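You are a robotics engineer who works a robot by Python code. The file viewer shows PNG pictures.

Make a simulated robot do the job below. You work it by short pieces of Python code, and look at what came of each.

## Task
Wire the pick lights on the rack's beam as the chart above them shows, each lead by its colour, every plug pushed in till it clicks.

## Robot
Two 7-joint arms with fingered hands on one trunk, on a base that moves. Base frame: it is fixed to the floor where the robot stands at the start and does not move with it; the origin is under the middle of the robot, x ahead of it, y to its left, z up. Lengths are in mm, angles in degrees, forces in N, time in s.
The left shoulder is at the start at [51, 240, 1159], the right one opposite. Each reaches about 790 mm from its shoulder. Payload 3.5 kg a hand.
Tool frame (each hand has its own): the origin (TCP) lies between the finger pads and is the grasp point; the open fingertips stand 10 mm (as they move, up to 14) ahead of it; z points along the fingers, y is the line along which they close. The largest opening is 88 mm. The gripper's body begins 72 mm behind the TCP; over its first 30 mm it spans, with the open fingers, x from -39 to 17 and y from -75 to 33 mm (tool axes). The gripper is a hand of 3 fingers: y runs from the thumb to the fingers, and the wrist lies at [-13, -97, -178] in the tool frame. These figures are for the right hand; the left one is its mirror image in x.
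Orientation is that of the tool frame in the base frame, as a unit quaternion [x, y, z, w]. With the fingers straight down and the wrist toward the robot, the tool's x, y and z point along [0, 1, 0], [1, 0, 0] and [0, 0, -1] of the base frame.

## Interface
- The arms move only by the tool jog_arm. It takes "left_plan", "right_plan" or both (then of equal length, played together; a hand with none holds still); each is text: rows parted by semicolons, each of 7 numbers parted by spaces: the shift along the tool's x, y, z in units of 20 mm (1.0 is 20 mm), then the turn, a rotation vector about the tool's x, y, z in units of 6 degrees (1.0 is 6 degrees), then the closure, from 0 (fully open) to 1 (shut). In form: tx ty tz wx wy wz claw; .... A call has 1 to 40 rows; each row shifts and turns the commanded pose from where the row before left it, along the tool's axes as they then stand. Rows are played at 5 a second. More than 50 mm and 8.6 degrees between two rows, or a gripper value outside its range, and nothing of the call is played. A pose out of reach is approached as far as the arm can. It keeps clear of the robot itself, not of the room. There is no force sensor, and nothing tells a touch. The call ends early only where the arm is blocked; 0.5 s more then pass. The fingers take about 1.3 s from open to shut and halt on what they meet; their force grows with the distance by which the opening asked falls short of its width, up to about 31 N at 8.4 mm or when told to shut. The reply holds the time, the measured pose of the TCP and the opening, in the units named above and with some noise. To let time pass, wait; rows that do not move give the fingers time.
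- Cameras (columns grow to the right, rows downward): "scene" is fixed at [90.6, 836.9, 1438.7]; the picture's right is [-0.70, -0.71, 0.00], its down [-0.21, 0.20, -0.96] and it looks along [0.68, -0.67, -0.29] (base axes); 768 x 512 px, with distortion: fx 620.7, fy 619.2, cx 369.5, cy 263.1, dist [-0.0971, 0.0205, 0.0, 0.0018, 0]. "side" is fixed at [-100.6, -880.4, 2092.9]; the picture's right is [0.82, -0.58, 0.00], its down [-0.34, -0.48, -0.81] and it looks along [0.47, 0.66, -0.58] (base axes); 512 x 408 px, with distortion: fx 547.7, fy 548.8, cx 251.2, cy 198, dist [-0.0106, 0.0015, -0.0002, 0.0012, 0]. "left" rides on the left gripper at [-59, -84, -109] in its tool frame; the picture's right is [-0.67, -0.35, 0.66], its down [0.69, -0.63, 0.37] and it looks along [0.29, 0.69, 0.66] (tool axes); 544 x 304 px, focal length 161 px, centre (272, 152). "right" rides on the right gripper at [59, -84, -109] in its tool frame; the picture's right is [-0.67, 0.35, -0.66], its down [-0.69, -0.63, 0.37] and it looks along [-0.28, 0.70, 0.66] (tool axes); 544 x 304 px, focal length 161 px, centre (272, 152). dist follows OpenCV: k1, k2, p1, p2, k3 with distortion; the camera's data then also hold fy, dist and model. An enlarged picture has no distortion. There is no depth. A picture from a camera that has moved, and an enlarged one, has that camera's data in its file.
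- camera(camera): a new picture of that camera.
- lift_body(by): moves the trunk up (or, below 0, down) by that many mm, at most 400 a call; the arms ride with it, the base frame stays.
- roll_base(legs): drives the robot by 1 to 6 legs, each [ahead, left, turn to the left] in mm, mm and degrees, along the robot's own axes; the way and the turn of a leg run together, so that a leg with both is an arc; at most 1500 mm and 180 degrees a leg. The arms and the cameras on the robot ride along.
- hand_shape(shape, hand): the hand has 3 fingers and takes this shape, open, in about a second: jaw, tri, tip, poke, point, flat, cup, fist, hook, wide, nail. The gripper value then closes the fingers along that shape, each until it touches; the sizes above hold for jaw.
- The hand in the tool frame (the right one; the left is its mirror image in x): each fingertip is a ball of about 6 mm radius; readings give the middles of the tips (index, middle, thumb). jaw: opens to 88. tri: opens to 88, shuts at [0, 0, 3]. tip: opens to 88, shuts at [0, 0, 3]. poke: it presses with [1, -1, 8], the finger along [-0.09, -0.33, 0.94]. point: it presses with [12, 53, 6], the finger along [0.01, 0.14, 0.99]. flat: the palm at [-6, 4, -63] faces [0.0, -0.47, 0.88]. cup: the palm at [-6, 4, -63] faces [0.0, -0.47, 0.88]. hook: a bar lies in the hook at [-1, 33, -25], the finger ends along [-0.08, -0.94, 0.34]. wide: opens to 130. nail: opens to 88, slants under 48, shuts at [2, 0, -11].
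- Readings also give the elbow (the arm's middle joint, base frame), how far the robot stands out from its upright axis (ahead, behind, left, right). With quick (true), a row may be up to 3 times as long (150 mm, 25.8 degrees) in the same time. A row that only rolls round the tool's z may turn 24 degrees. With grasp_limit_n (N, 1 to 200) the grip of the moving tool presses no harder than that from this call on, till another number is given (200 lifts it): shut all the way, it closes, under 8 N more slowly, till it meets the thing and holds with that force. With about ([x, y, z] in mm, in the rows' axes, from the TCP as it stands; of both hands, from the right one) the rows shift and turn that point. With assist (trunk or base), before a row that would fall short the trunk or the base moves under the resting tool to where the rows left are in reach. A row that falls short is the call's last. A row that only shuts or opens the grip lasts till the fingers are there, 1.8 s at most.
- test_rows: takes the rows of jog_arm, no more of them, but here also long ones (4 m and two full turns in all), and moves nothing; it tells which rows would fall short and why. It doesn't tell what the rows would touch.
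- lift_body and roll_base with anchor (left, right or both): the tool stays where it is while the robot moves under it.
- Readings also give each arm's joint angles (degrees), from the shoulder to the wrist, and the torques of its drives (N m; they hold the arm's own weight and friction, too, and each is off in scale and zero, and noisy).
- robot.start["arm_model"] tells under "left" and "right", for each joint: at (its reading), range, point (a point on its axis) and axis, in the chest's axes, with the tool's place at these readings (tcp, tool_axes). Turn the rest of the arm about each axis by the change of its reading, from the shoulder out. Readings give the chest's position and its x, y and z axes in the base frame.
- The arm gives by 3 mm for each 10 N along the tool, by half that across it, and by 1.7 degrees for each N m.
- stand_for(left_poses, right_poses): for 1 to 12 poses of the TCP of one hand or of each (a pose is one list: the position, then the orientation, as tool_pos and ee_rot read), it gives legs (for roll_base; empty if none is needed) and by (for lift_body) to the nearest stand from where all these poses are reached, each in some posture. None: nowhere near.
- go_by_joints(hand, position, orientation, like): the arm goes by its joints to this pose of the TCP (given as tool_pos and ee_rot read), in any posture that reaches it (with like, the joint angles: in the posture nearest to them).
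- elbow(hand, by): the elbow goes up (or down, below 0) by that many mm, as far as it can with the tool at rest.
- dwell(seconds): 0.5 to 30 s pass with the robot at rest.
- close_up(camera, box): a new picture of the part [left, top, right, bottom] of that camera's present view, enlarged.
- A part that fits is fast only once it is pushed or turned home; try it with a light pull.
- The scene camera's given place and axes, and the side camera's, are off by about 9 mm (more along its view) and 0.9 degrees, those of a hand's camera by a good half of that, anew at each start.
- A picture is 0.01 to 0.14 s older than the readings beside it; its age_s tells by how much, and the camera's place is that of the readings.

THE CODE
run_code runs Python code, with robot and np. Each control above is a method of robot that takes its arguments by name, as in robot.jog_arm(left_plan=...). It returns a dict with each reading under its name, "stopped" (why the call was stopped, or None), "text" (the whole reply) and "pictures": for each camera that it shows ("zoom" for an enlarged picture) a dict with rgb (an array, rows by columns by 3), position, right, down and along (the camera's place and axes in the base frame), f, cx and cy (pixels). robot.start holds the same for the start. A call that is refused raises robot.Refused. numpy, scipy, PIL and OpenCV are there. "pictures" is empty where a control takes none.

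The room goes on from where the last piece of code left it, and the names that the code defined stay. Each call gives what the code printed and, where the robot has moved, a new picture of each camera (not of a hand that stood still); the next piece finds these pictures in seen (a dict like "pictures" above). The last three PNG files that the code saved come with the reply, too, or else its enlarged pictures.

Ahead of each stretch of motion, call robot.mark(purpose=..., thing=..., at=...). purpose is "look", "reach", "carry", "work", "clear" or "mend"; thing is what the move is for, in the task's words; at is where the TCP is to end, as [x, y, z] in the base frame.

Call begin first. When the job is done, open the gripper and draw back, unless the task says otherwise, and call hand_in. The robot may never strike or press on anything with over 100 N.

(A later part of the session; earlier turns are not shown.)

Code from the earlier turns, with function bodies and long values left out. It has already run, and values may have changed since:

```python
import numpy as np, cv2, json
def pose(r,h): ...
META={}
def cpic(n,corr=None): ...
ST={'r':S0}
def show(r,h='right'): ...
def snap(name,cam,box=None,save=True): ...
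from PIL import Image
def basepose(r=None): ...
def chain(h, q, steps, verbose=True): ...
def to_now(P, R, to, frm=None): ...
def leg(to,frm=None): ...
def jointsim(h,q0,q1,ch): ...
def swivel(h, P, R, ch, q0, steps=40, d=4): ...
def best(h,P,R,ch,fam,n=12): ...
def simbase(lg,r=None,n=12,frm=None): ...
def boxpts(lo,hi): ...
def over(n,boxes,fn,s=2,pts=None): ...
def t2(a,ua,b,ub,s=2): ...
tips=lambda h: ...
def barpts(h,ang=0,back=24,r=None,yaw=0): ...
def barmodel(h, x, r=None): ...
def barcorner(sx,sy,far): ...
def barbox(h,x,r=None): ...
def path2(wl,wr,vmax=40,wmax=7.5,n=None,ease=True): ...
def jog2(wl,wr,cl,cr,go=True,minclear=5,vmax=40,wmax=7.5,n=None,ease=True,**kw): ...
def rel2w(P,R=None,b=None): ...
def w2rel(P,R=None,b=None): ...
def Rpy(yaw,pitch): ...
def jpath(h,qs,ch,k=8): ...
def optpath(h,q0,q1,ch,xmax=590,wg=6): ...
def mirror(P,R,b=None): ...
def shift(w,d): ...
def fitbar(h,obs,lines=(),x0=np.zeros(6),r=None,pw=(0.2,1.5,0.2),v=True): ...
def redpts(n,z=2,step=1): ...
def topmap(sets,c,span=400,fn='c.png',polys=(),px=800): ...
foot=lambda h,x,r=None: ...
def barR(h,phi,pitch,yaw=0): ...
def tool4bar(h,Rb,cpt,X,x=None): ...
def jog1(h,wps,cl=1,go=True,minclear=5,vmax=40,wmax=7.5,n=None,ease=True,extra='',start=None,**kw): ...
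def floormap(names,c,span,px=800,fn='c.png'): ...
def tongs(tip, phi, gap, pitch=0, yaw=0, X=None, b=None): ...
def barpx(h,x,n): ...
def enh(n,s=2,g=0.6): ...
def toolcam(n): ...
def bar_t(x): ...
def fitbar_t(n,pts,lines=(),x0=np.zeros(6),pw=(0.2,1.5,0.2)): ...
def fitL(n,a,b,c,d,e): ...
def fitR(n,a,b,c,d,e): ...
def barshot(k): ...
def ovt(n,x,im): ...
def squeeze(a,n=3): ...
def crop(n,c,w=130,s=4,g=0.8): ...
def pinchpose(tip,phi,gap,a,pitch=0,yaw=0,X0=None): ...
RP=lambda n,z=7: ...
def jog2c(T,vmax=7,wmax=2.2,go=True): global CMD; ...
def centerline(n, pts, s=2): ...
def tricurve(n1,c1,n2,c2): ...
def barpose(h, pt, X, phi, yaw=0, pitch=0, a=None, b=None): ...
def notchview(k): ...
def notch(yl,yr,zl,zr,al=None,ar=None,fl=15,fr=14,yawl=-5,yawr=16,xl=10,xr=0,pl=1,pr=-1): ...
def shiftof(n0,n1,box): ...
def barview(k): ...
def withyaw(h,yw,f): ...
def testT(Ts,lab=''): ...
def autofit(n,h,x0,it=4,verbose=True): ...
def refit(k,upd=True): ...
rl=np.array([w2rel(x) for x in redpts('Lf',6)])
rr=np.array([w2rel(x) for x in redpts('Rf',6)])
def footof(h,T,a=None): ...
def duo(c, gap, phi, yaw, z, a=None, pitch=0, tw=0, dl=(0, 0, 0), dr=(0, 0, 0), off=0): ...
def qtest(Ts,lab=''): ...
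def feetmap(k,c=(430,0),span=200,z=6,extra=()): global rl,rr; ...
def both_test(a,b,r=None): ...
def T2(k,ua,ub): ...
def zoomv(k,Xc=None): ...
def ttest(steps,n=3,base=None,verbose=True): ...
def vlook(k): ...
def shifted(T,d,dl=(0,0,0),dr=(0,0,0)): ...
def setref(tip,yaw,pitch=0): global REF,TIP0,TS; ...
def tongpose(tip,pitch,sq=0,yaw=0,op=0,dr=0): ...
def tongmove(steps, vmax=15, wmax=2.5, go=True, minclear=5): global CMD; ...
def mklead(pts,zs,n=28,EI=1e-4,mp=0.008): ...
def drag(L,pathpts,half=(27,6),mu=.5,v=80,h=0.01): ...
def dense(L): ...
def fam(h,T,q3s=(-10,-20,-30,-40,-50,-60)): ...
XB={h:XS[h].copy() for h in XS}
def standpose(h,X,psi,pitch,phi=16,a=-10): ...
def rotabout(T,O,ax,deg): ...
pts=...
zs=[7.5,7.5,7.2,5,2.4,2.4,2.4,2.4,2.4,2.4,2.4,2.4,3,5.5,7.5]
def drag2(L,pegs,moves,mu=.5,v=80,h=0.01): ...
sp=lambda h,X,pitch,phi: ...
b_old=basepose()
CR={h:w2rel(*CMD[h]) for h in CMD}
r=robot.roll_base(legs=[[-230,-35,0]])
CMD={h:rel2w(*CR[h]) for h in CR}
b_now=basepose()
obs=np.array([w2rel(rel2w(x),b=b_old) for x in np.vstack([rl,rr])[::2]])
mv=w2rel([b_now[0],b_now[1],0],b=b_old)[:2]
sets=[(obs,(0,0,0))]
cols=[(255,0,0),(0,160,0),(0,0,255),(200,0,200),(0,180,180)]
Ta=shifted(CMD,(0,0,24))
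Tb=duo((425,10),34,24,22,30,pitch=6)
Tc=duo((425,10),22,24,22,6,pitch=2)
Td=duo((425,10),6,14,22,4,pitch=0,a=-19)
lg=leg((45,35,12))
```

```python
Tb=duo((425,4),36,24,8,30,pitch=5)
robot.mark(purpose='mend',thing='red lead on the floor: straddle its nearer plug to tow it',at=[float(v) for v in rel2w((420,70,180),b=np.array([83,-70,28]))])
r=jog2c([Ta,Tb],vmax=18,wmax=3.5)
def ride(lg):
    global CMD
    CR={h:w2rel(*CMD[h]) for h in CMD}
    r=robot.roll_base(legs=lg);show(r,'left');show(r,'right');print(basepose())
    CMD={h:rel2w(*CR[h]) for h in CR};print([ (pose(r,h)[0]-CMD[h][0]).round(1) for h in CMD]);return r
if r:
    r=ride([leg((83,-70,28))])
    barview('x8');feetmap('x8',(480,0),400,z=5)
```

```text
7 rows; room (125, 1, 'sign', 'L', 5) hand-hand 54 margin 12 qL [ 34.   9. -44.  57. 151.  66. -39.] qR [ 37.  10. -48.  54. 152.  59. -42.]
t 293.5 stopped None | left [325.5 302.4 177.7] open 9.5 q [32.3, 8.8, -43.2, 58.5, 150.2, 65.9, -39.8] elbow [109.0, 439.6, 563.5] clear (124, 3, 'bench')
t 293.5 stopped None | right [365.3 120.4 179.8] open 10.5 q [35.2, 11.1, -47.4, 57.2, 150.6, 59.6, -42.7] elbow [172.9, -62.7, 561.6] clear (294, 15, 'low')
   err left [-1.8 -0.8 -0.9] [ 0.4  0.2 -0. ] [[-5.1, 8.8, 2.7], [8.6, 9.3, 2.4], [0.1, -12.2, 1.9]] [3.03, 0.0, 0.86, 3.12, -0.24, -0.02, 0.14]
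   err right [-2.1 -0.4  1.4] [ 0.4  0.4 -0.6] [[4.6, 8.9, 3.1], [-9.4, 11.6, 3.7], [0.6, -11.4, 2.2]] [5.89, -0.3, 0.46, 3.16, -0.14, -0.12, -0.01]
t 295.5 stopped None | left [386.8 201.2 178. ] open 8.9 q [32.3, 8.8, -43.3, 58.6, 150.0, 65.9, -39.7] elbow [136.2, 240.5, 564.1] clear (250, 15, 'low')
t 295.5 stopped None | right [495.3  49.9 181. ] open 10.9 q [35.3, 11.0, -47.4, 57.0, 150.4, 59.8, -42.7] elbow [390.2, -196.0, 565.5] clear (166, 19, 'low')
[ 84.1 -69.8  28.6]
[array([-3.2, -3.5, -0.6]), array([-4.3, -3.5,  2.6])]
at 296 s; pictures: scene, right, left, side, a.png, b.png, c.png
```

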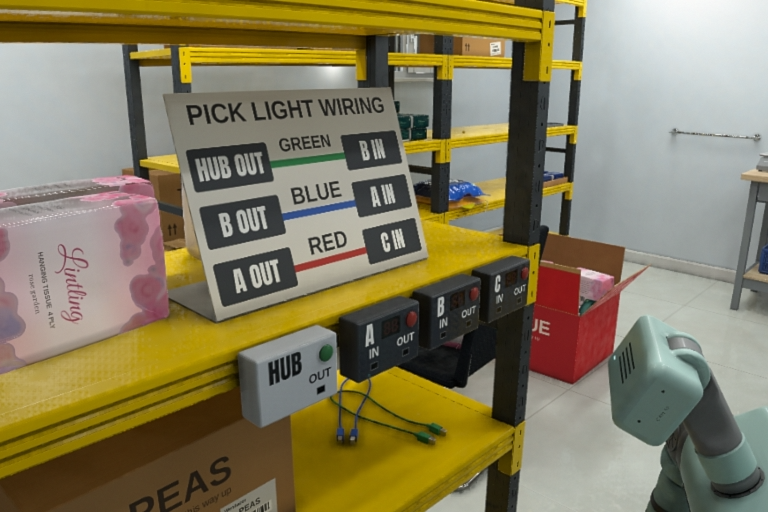

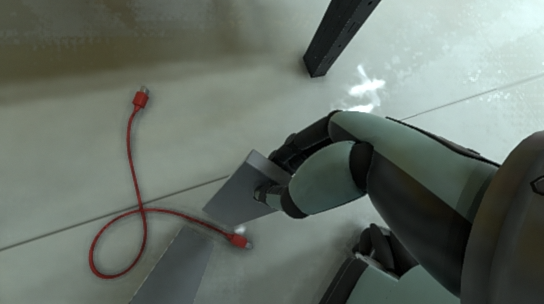

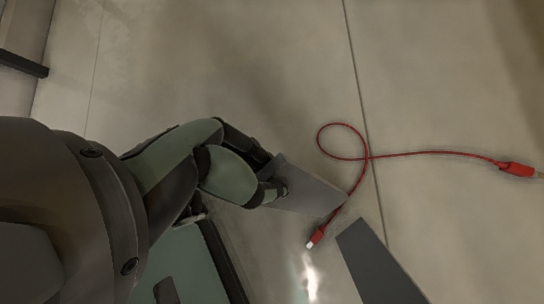

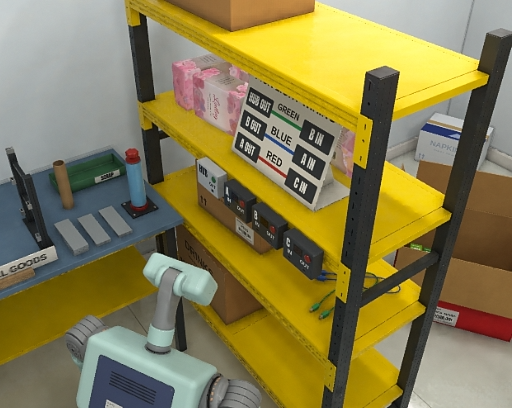

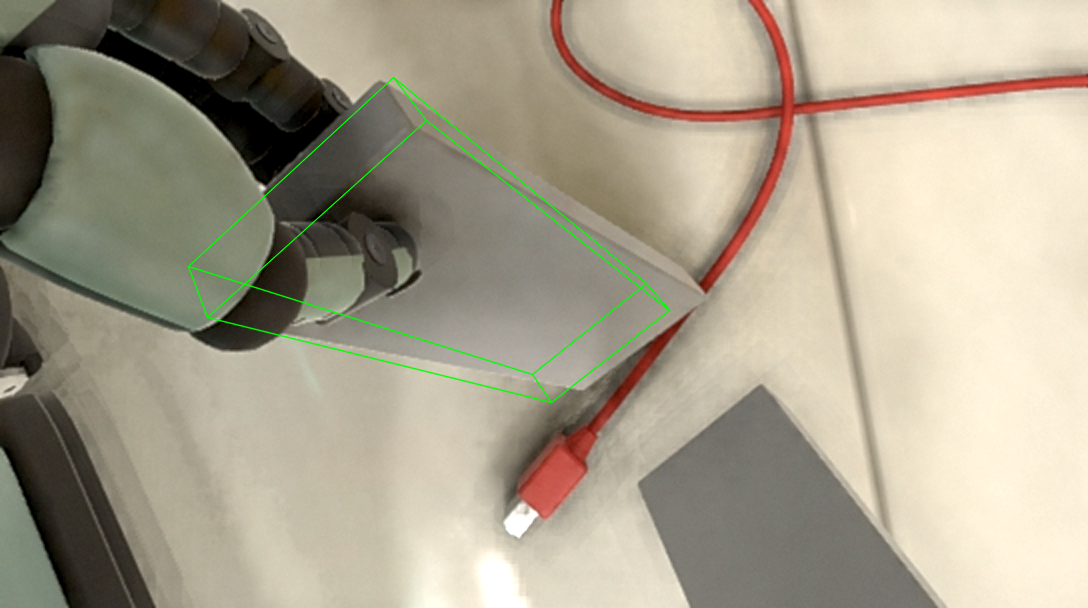

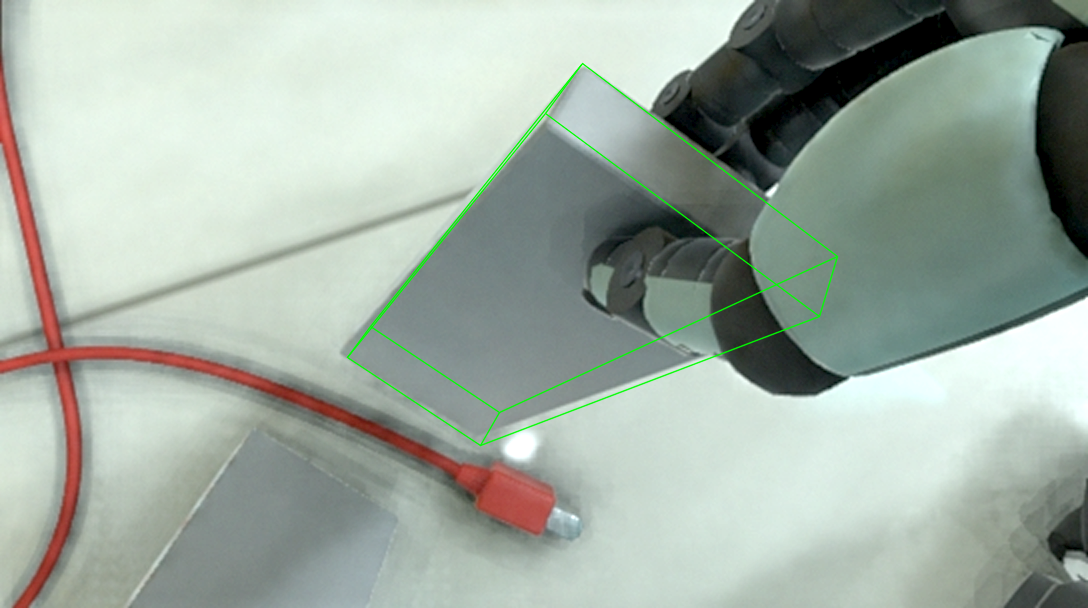

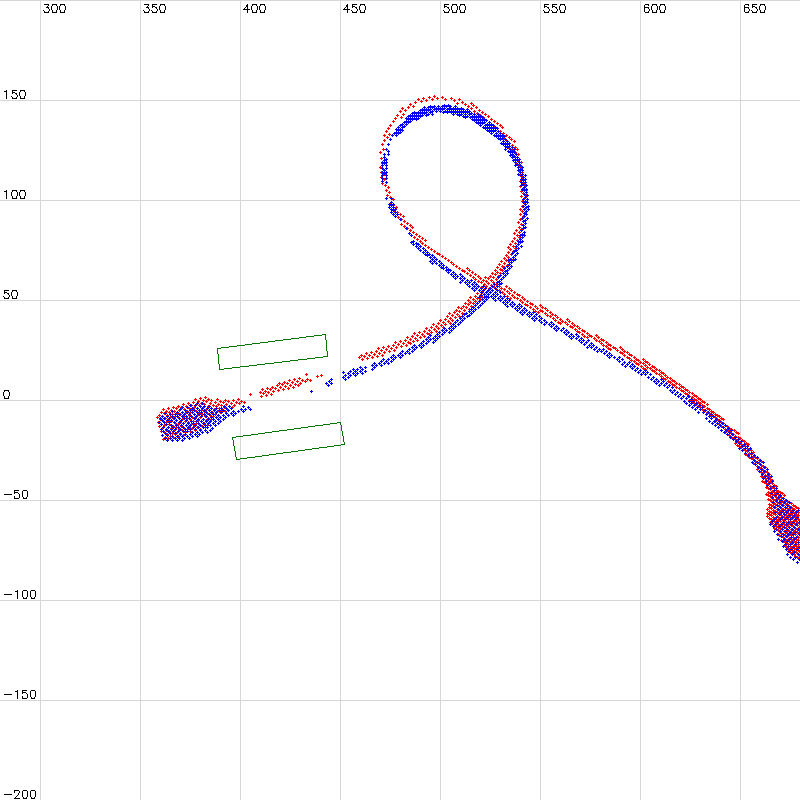

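```python
XB['left']=fitL('Lx8',(381,80),(412,130),(708,293),(583,391),(320,343))
XB['right']=fitR('Rx8',(581,63),(546,121),(339,353),(481,435),(690,359))
for h in ('left','right'):print(h,[w2rel(x).round(1) for x in foot(h,XB[h])])
for n,ua,ub in (('relief tip',(591,433),(461,472)),('Lfront',(708,293),(254,428)),('Lrear',(583,391),(399,520)),('Rfront',(762,383),(339,353)),('Rrear',(638,484),(481,435))):print(n,T2('x8',ua,ub))
DZ={'left':-3.0,'right':-3.5}
c3=(426,4)
Ta=duo(c3,26,24,11,14,pitch=2);Tb=duo(c3,20,24,11,6.5,pitch=1)
Tc=duo(c3,8,22,11,5.5,pitch=1,a=-7);Td=duo(c3,4,15,11,4.5,pitch=1,a=-18)
testT([Ta,Tb]);testT([Ta,Tb,Tc]);testT([Ta,Tb,Tc,Td])
```

```text
Lx8 [ 2.3 -0.9  4.6 -3.4  2.3 -1.5] res [-0.   1.4 -0.3 -1.4 -1.2  1.3  1.2 -1.2  0.6]
Rx8 [ -0.1  -0.6   1.6  -3.  -11.2  -2.7] res [-0.2  0.9  0.4 -0.9  0.6  0.6 -0.6 -0.5 -0.3]
left [array([456.3,  21. ,  33.3]), array([455.6,  31.9,  28.3]), array([402.3,  24.3,  19.1]), array([403. ,  13.4,  24.2])]
right [array([398.8, -21. ,  28. ]), array([401.5, -31.7,  23.2]), array([454.6, -21.4,  30.6]), array([451.9, -10.8,  35.3])]
relief tip (array([393.2,  -4.7,   1.4]), ([0.1, 0.1],))
Lfront (array([457.1,  21.3,  29.6]), ([0.4, 0.4],))
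Lrear (array([401.2,  13.7,  23.3]), ([0.1, 0.1],))
Rfront (array([454.2, -11.2,  29.3]), ([0.1, 0.1],))
Rrear (array([399.2, -21.6,  21. ]), ([0.2, 0.2],))
 3 rows; room (145, 15, 'low', 'R', 3) hand-hand 55 margin 2 qL [ 43.   2. -39.  38. 161.  62. -45.] qR [ 47.   2. -44.  30. 162.  49. -46.]
     OK
 3 rows; room (146, 15, 'low', 'R', 2) hand-hand 46 margin 2 qL [ 43.   1. -38.  38. 162.  61. -45.] qR [ 46.   1. -42.  31. 162.  48. -48.]
     OK
 4 rows; room (146, 15, 'low', 'R', 2) hand-hand 35 margin 2 qL [ 42.   0. -34.  39. 162.  58. -48.] qR [ 44.   0. -37.  35. 162.  47. -53.]
     OK
at 296 s; pictures: scene, side
```

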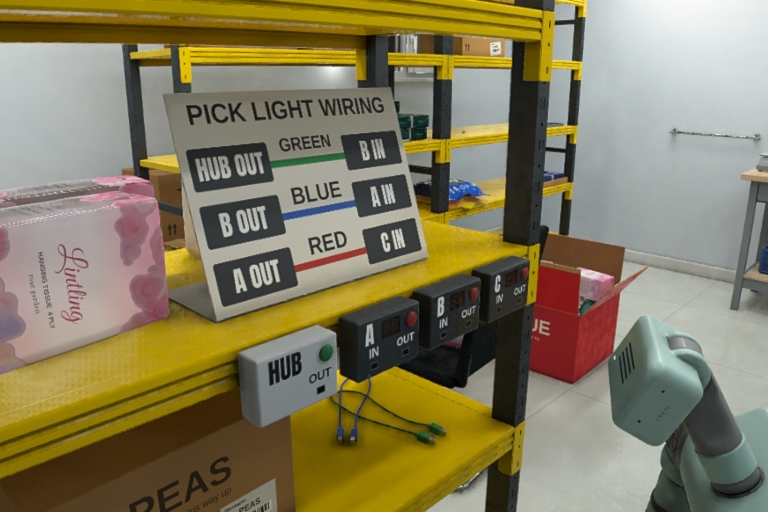

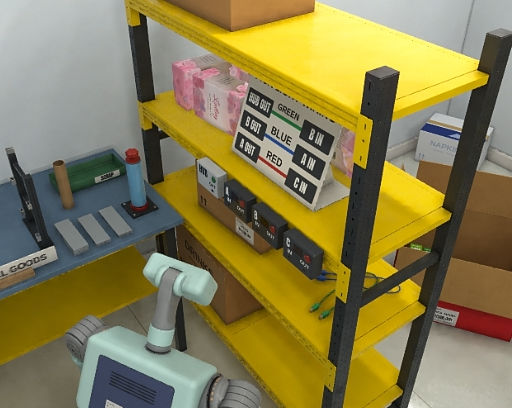

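```python
DZ={'left':-2.7,'right':-1.6}
c3=(426,3.5)
Ta=duo(c3,26,24,11,17,pitch=4);Tb=duo(c3,20,24,11,8.5,pitch=3.5)
Tc=duo(c3,6,24,11,8,pitch=3.5,a=-4);Td=duo(c3,5,18,11,6.5,pitch=3.5,a=-13)
r=jog2c([Ta,Tb,Tc,Td],vmax=6,wmax=2)
if r:
    XB['left'][3]=XB['right'][3]=-13
    zoomv('x9',rel2w((408,0,6)))
    for h in ('left','right'):print(h,[w2rel(x).round(1) for x in foot(h,XB[h])])
```

```text
11 rows; room (155, 15, 'low', 'R', 5) hand-hand 37 margin 4 qL [ 40.   2. -39.  42. 159.  60. -42.] qR [ 42.   4. -45.  40. 160.  49. -45.]
t 298.1 stopped None | left [406.4 177.6 161.8] open 9.9 q [38.6, 2.3, -39.2, 45.2, 158.3, 61.4, -43.1] elbow [180.6, 224.7, 568.8] clear (219, 15, 'low')
t 298.1 stopped None | right [484.3  80.1 163. ] open 10.6 q [40.6, 4.6, -44.9, 43.7, 158.1, 51.5, -45.7] elbow [390.9, -151.1, 572.5] clear (171, 15, 'low')
   err left [-5.  -1.2 -1.2] [0.2 0.5 0.5] [[-5.1, 8.8, 2.7], [8.5, 9.3, 3.1], [-1.7, -12.9, 1.2]] [4.2, -1.25, 0.64, 2.98, 0.01, -0.14, 0.06]
   err right [-4.3 -1.2  1.7] [-0.1  0.3 -0.4] [[6.1, 7.7, 1.5], [-7.6, 9.4, 2.7], [-0.4, -12.8, 3.1]] [7.83, -1.59, 0.12, 2.61, 0.07, -0.31, -0.03]
left [array([446.2,   9.4,   4.3]), array([444.4,  20.6,   0.5]), array([390.8,  10.8,  -2.6]), array([392.6,  -0.5,   1.1])]
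right [array([396.8,  -5.3,   4.6]), array([399.3, -16.5,   0.9]), array([452.7,  -5.8,   4.7]), array([450.2,   5.3,   8.4])]
at 298 s; pictures: scene, right, left, side, a.png, b.png
```

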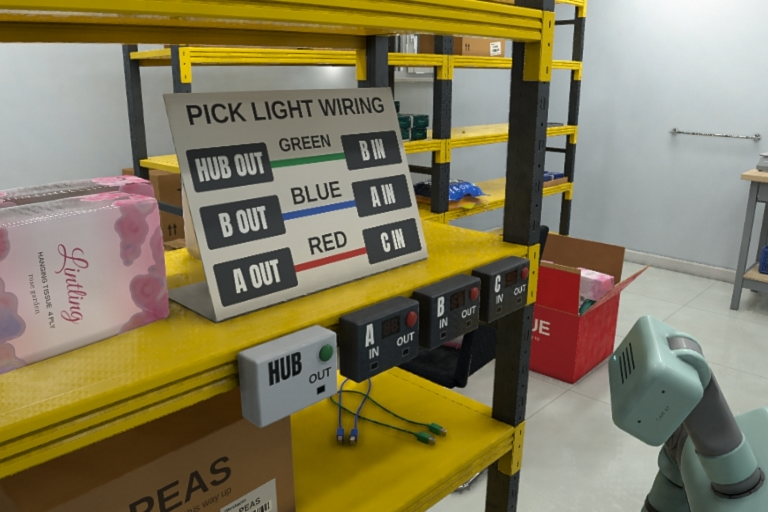

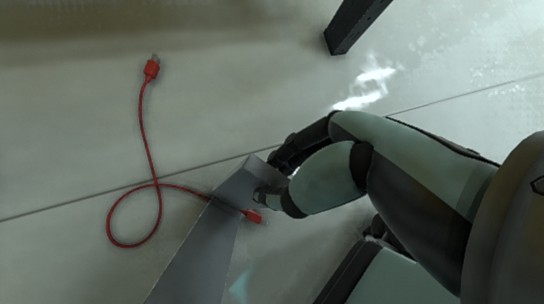

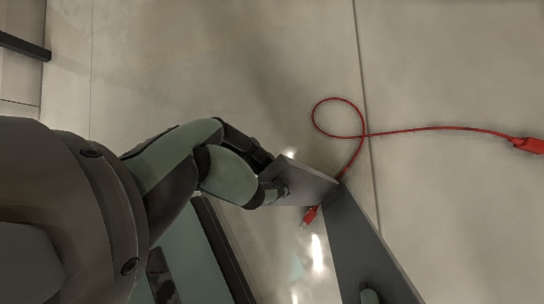

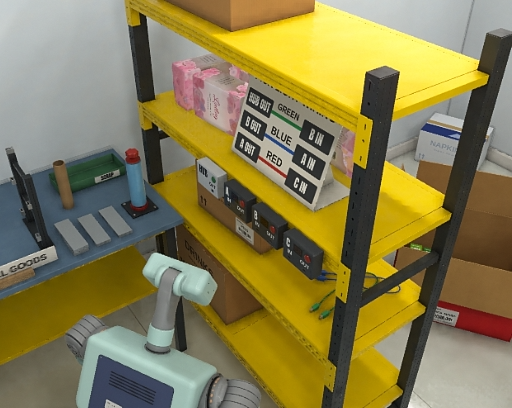

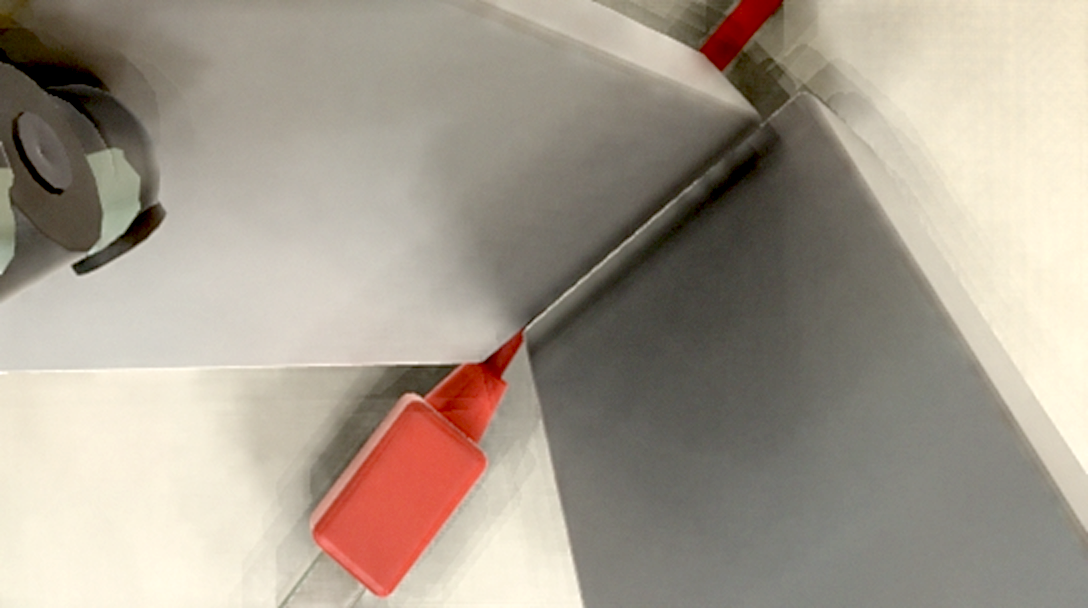

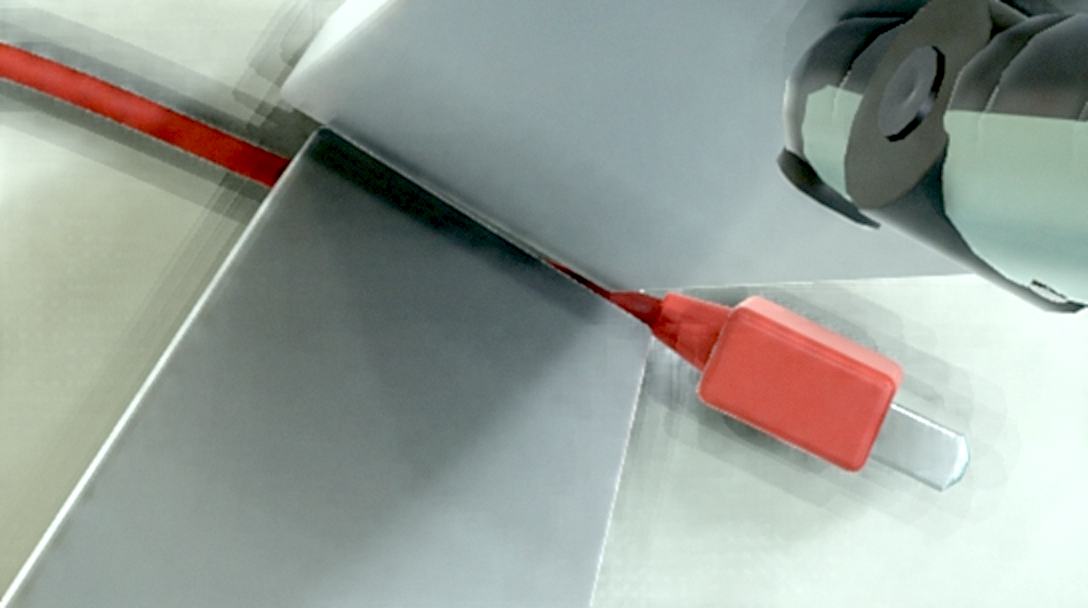

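```python
for n,ua,ub in (('top l',(417,400),(700,397)),('top r',(486,460),(738,305)),('top fl',(314,535),(858,469)),('top fr',(384,596),(897,385)),('Lrear',(485,362),(652,332)),('Rrear',(526,333),(612,291)),('Lfront',(762,122),(321,127)),('Rfront',(803,90),(280,93))):print(n,T2('x9z',ua,ub))
barview('x9')
```

```text
top l (array([381.3,  -4.6,  -1. ]), ([0.8, 0.8],))
top r (array([385.7, -17.3,  -3. ]), ([0.4, 0.4],))
top fl (array([357.8, -13.7,   4.4]), ([0.6, 0.6],))
top fr (array([362.3, -25.8,   4.7]), ([0.9, 0.9],))
Lrear (array([392.3,  -5.5,  -6.7]), ([1.0, 1.0],))
Rrear (array([400.1,  -5.2,  -9.9]), ([0.6, 0.6],))
Lfront (array([448.2,   6.2,  -4.1]), ([0.3, 0.3],))
Rfront (array([455.8,   7.1,  -5.6]), ([0.2, 0.2],))
at 298 s; pictures: a.png, b.png
```

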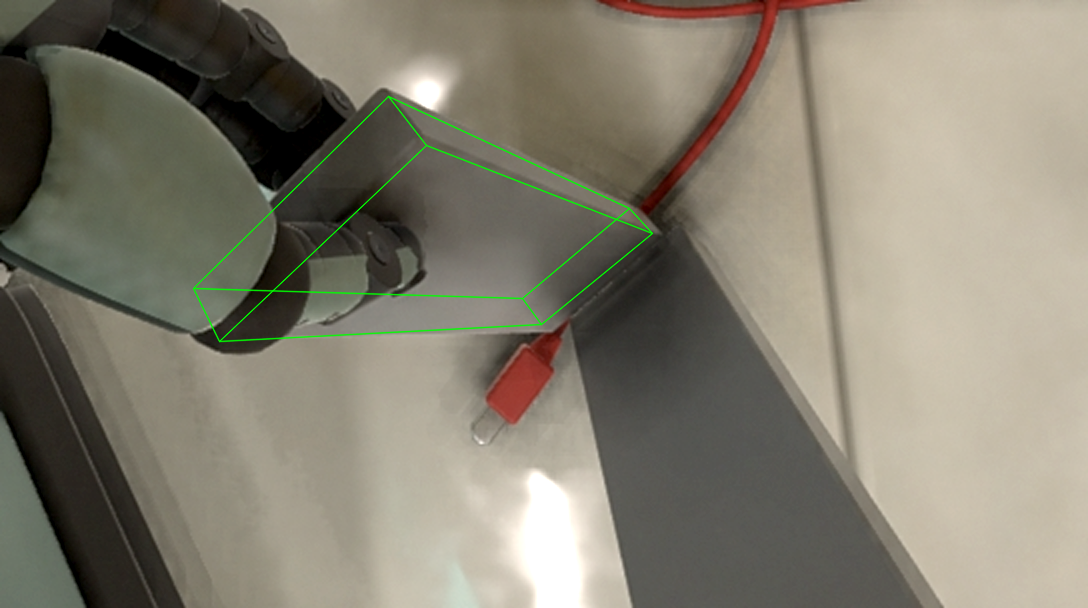

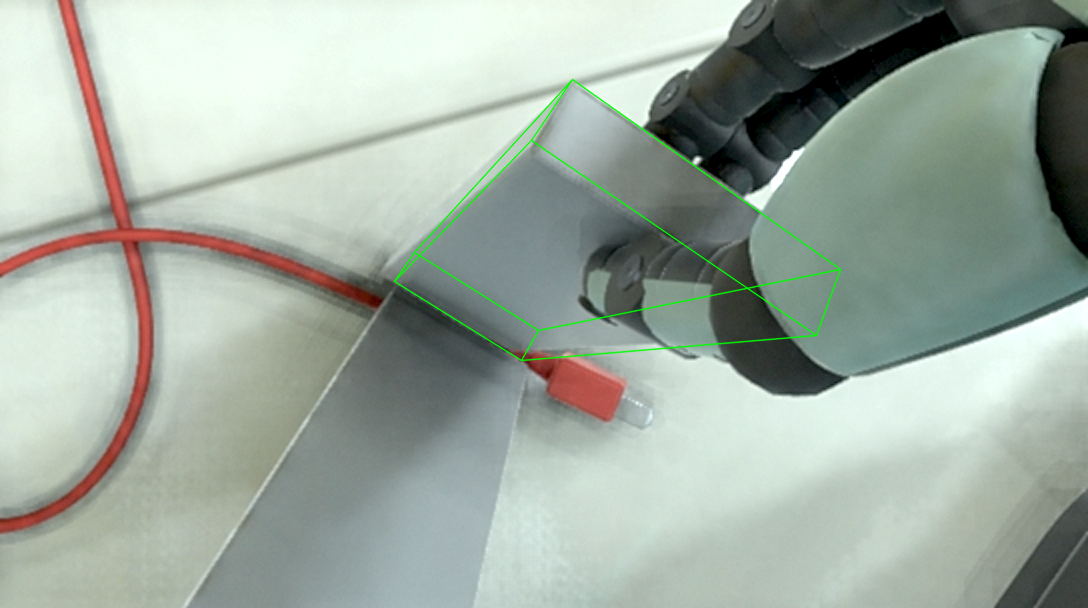

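```python
Te=shifted(CMD,(0,0,0),dl=(1,0,-3),dr=(-5,-1,-0.7))
r=jog2c([Te],vmax=3,wmax=2)
robot.mark(purpose='mend',thing='red lead on the floor: tow it clear of the rack',at=[float(v) for v in rel2w((420,60,165),b=np.array([-100,-50,17]))])
lg=leg((-100,-45,17));print(lg)
r=ride([lg])
barview('w0');feetmap('w0',(600,0),600,z=5)
```

```text
4 rows; room (166, 15, 'low', 'R', 0) hand-hand 37 margin 4 qL [ 41.   1. -38.  40. 159.  59. -42.] qR [ 41.   4. -44.  41. 159.  50. -45.]
t 299.4 stopped None | left [409.3 177.5 159.8] open 9.9 q [38.5, 0.8, -35.5, 43.4, 156.5, 59.9, -44.7] elbow [181.4, 218.2, 568.0] clear (217, 15, 'low')
t 299.4 stopped None | right [480.8  75.5 162.6] open 10.6 q [39.5, 5.2, -44.9, 45.1, 158.1, 51.7, -45.8] elbow [389.3, -156.0, 567.9] clear (174, 15, 'low')
   err left [-3.5 -2.6 -0.2] [0.3 0.6 0.4] [[-5.1, 8.8, 2.7], [8.5, 9.3, 3.1], [-1.7, -12.9, 1.2]] [3.79, -1.39, 0.36, 2.76, 0.04, -0.17, 0.11]
   err right [-4.6 -2.6  2. ] [ 0.2  0.1 -0.2] [[6.1, 7.7, 1.5], [-7.6, 9.4, 2.7], [-0.4, -12.8, 3.1]] [5.99, -1.51, -0.26, 2.29, 0.15, -0.22, -0.02]
[-160.3, 93.8, -11.5]
t 301.1 stopped None | left [267.3 135.1 159.6] open 9.4 q [38.5, 0.8, -35.5, 43.4, 156.5, 59.9, -44.6] elbow [52.6, 218.7, 572.0] clear (317, 0, 'sign')
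t 301.1 stopped None | right [317.7  21.3 162.1] open 9.8 q [39.6, 5.2, -44.9, 44.9, 158.1, 51.5, -45.7] elbow [180.5, -189.3, 572.6] clear (332, 15, 'low')
[-102.1  -46.4   16.7]
[array([-2.3,  2.7, -0.4]), array([-2.1,  3.2,  1.5])]
at 301 s; pictures: scene, right, left, side, a.png, b.png, c.png
```

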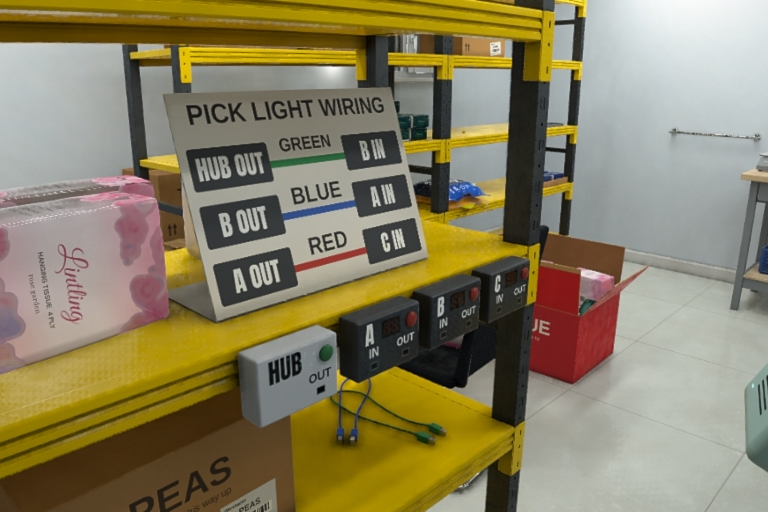

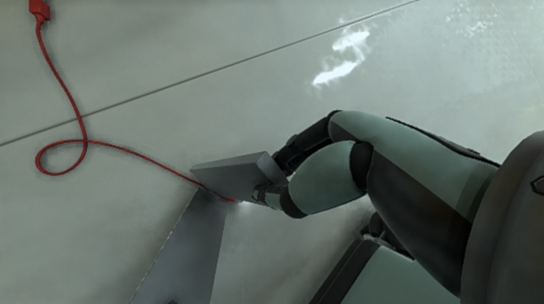

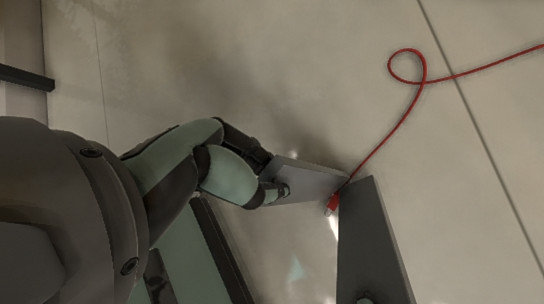

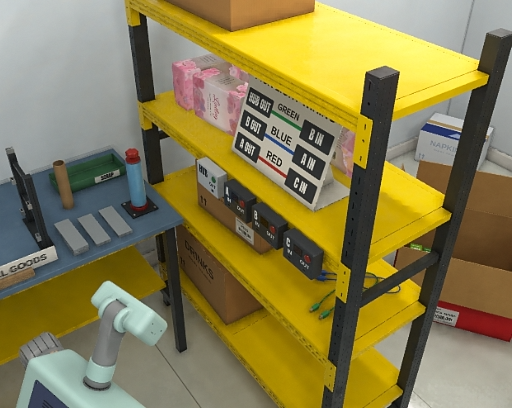

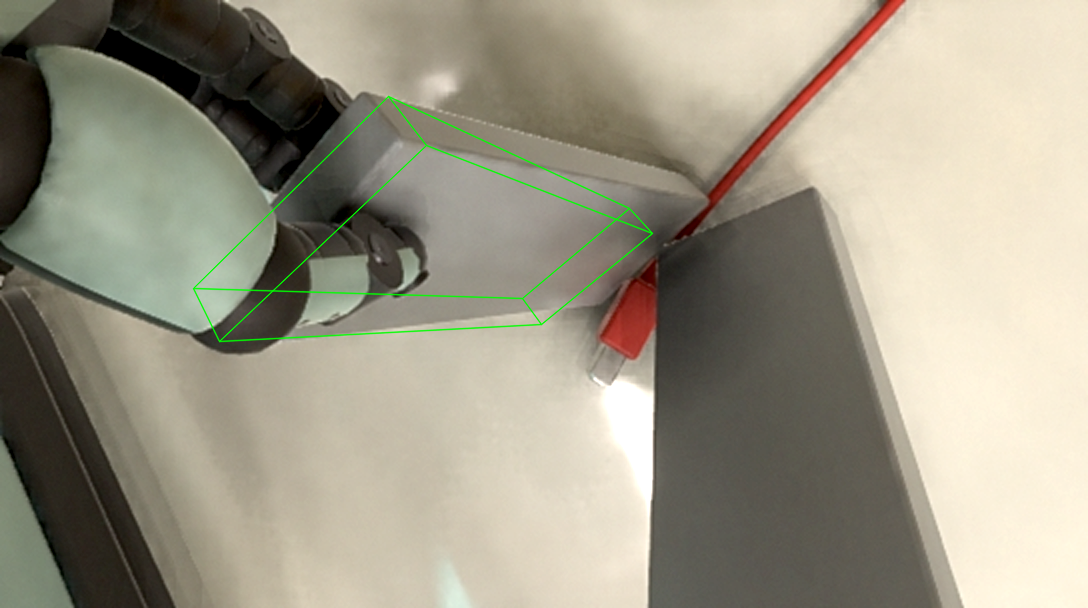

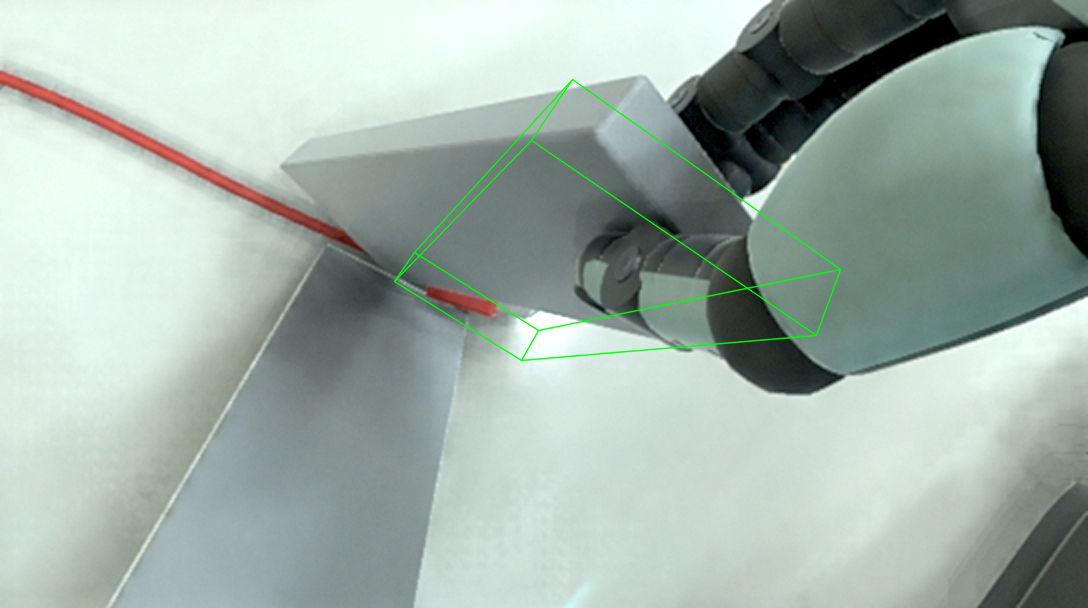

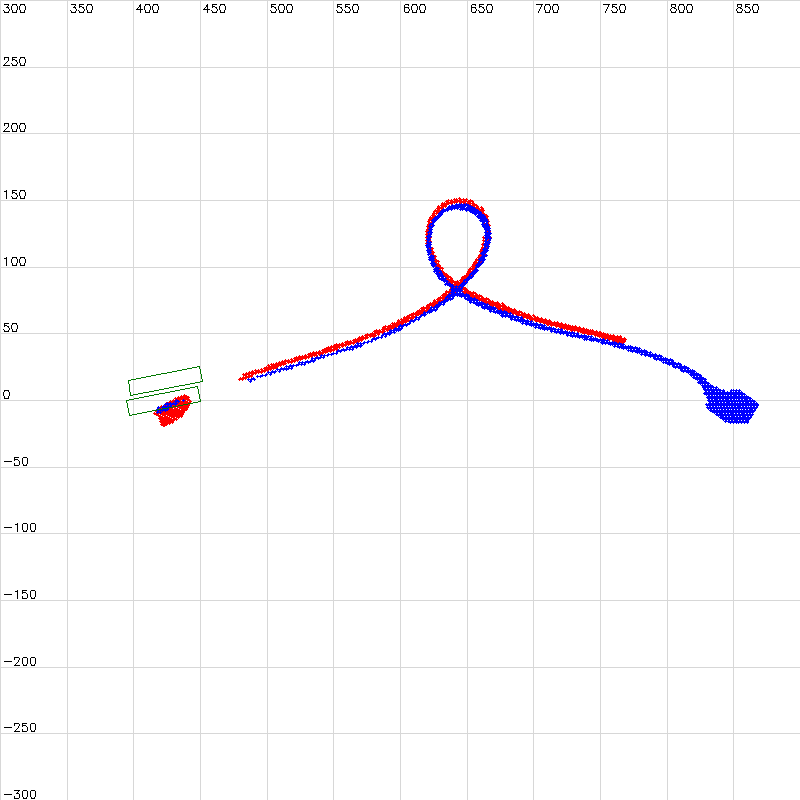

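```python
XB['left']=fitL('Lw0',(363,92),(397,137),(709,197),(600,304),(360,333))
XB['right']=fitbar_t('Rw0',[((1,1,0),(642,74)),((1,-1,0),(594,129)),((1,-1,1),(279,163)),((1,1,1),(311,137))],[((1,-1,1),(-1,-1,1),(350,236)),((-1,-1,0),(-1,-1,1),(620,332)),((-1,-1,0),(-1,-1,1),(540,312))])
for h in ('left','right'):print(h,[w2rel(x).round(1) for x in foot(h,XB[h])],ST['r'][h+'_fingertips'],ST['r'][h+'_joint torques'])
zoomv('w0',rel2w((450,5,6)))
```

```text
Lw0 [  1.3  -0.4   5.  -10.8  -5.7  -4.3] res [-1.  -0.1  0.9  0.1 -1.   1.   1.1 -0.8  0.6]
Rw0 [  2.2  -0.2   2.5 -13.5   8.4   4.9] res [ 0.1  0.6  0.  -0.7  0.4 -0.3 -0.8  0.6  0.6 -0.1  0.1]
left [array([473.6,  16.3,   9.3]), array([471.1,  27.2,   5.1]), array([419.5,  11.5,  -3.7]), array([422.1,   0.6,   0.6])] [[-5.1, 8.8, 2.7], [8.5, 9.3, 3.1], [-1.7, -12.9, 1.2]] [3.85, -1.8, 0.47, 2.38, 0.05, -0.2, 0.07]
right [array([450.2,  10.4,   7.3]), array([450.7,  -0.9,   3.2]), array([502.4,  -4.7,  20.3]), array([501.9,   6.5,  24.4])] [[3.9, 10.5, 2.6], [-7.6, 9.4, 2.7], [2.1, -12.5, 1.9]] [6.24, -1.43, -0.09, 2.72, -0.01, -0.19, 0.0]
at 301 s; pictures: a.png, b.png
```

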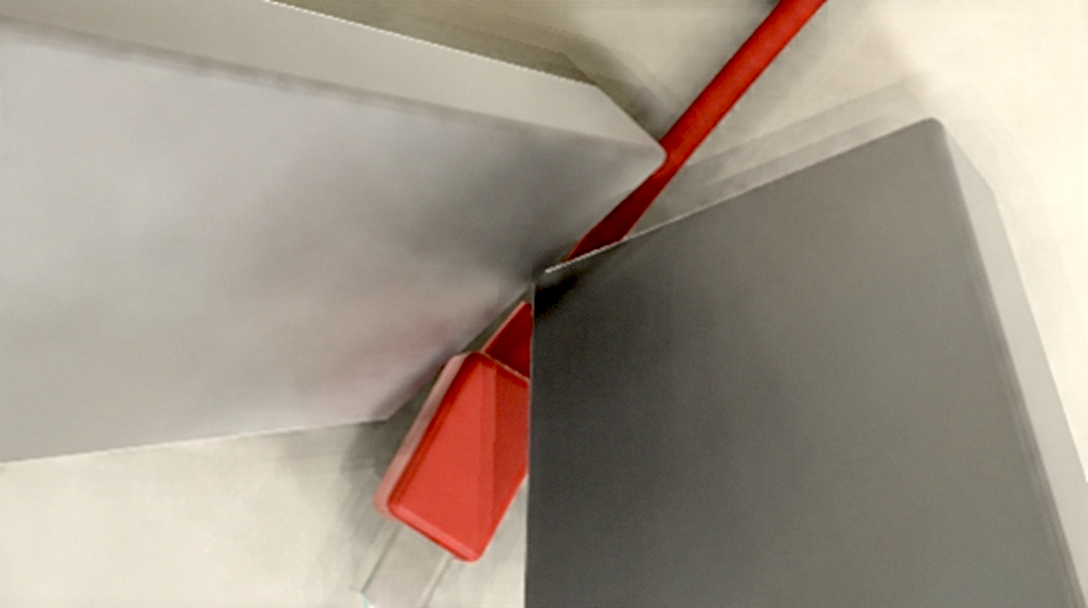

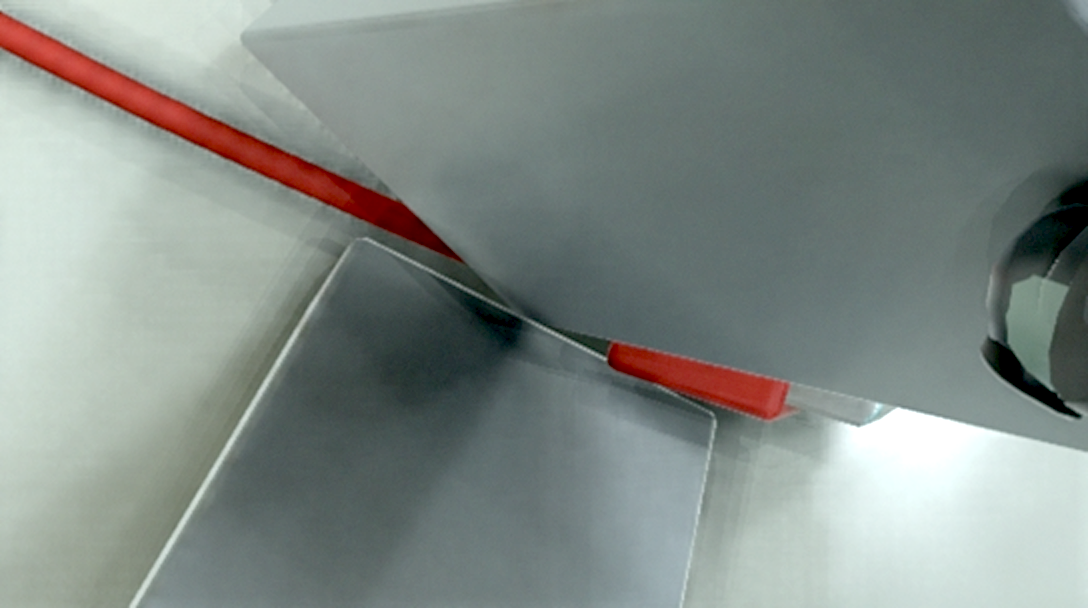

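```python
lg=leg((-268,-72,12));print(lg)
r=ride([lg])
barview('w1');feetmap('w1',(650,0),700,z=5);print(r['stands out'])
```

```text
[-167.1, 16.3, -4.7]
t 302.7 stopped None | left [111.9  77.7 159.8] open 8.4 q [38.5, 0.9, -35.5, 43.6, 156.6, 60.2, -44.9] elbow [-95.6, 178.2, 568.5] clear (353, 0, 'sign')
t 302.7 stopped None | right [152.5 -40.9 162.2] open 9.7 q [39.6, 5.2, -44.9, 44.9, 158.3, 51.6, -45.9] elbow [0.1, -237.4, 567.9] clear (496, 15, 'low')
[-273.3  -70.5   12. ]
[array([ 0.1,  0.5, -0.2]), array([-0. , -0.1,  1.6])]
[469.0, 257.0, 303.0, 305.0]
at 303 s; pictures: scene, right, left, side, a.png, b.png, c.png
```

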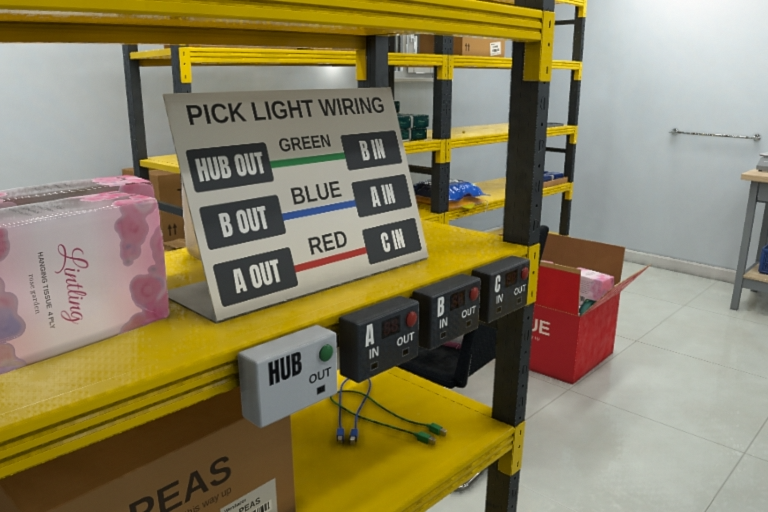

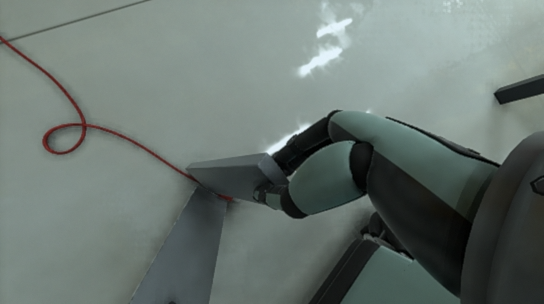

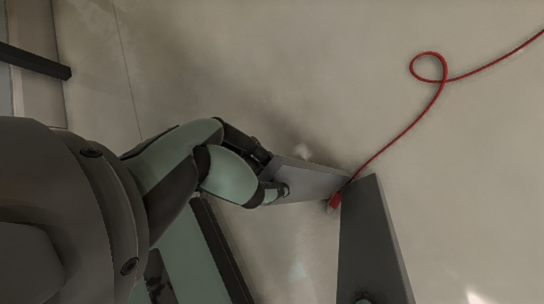

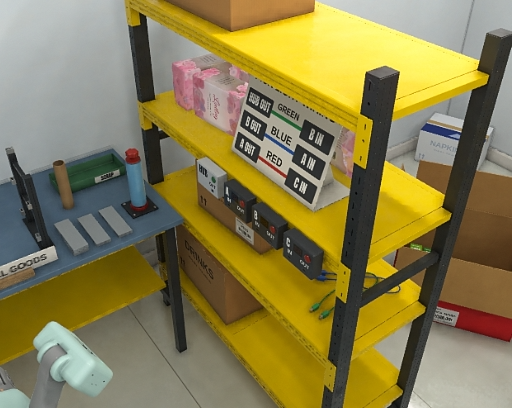

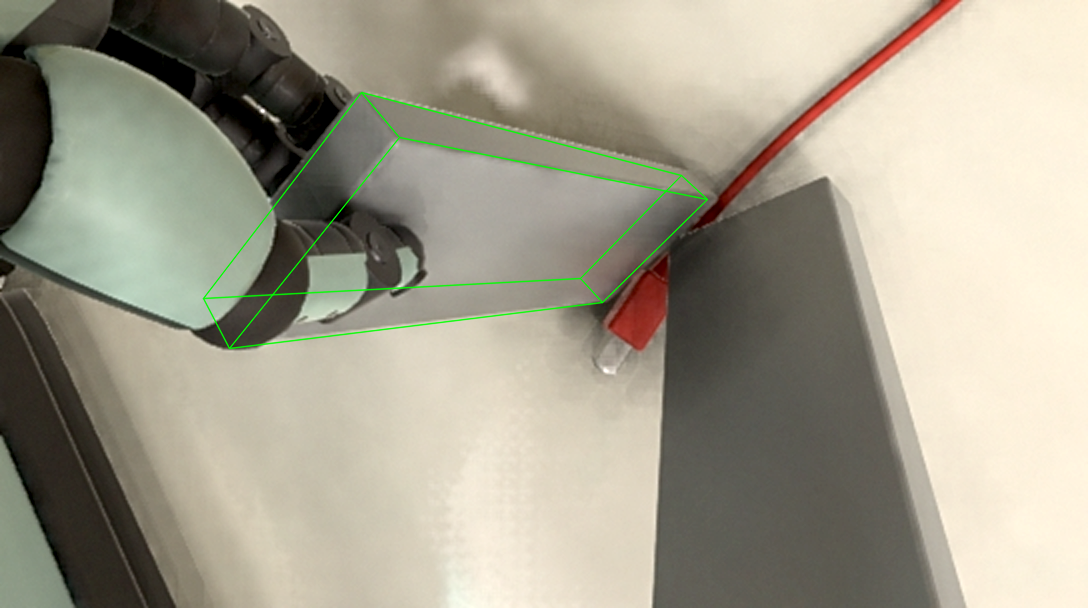

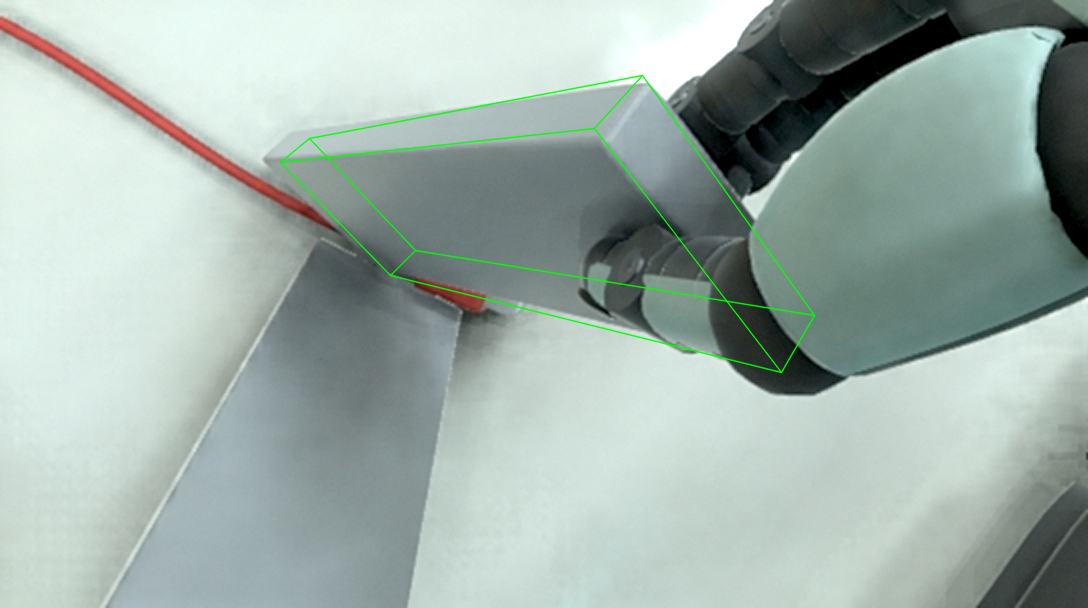

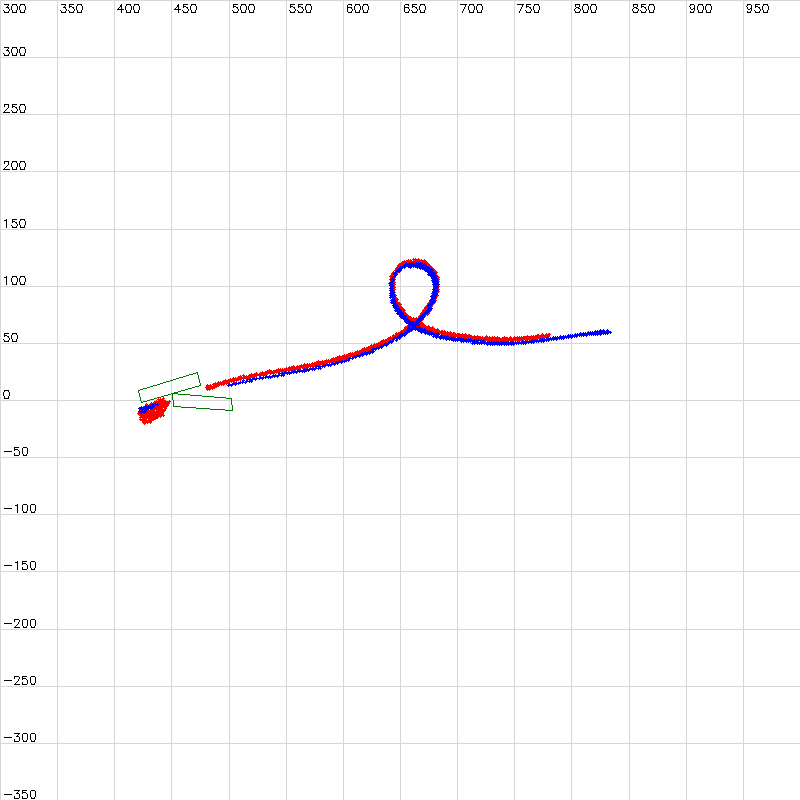

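```python
snap('Lb','left',[130,180,350,303],save=False);snap('Rb','right',[270,190,470,302],save=False)
Image.fromarray(enh('Lb',g=0.5)).save('a.png');Image.fromarray(enh('Rb',g=0.5)).save('b.png')
for n in ('Lb','Rb','Lfx1','Lfx2','Lfx8'):print(n,w2rel(cpic(n)['position'],b=basepose(META[n]['r'])).round())
Image.fromarray(enh('Lfx8',g=0.5)).save('c.png')
```

```text
Lb [456.  55. 307.]
Rb [447. -49. 298.]
Lfx1 [402.  40. 377.]
Lfx2 [431. 130. 324.]
Lfx8 [427.  74. 328.]
at 303 s; pictures: a.png, b.png, c.png
```

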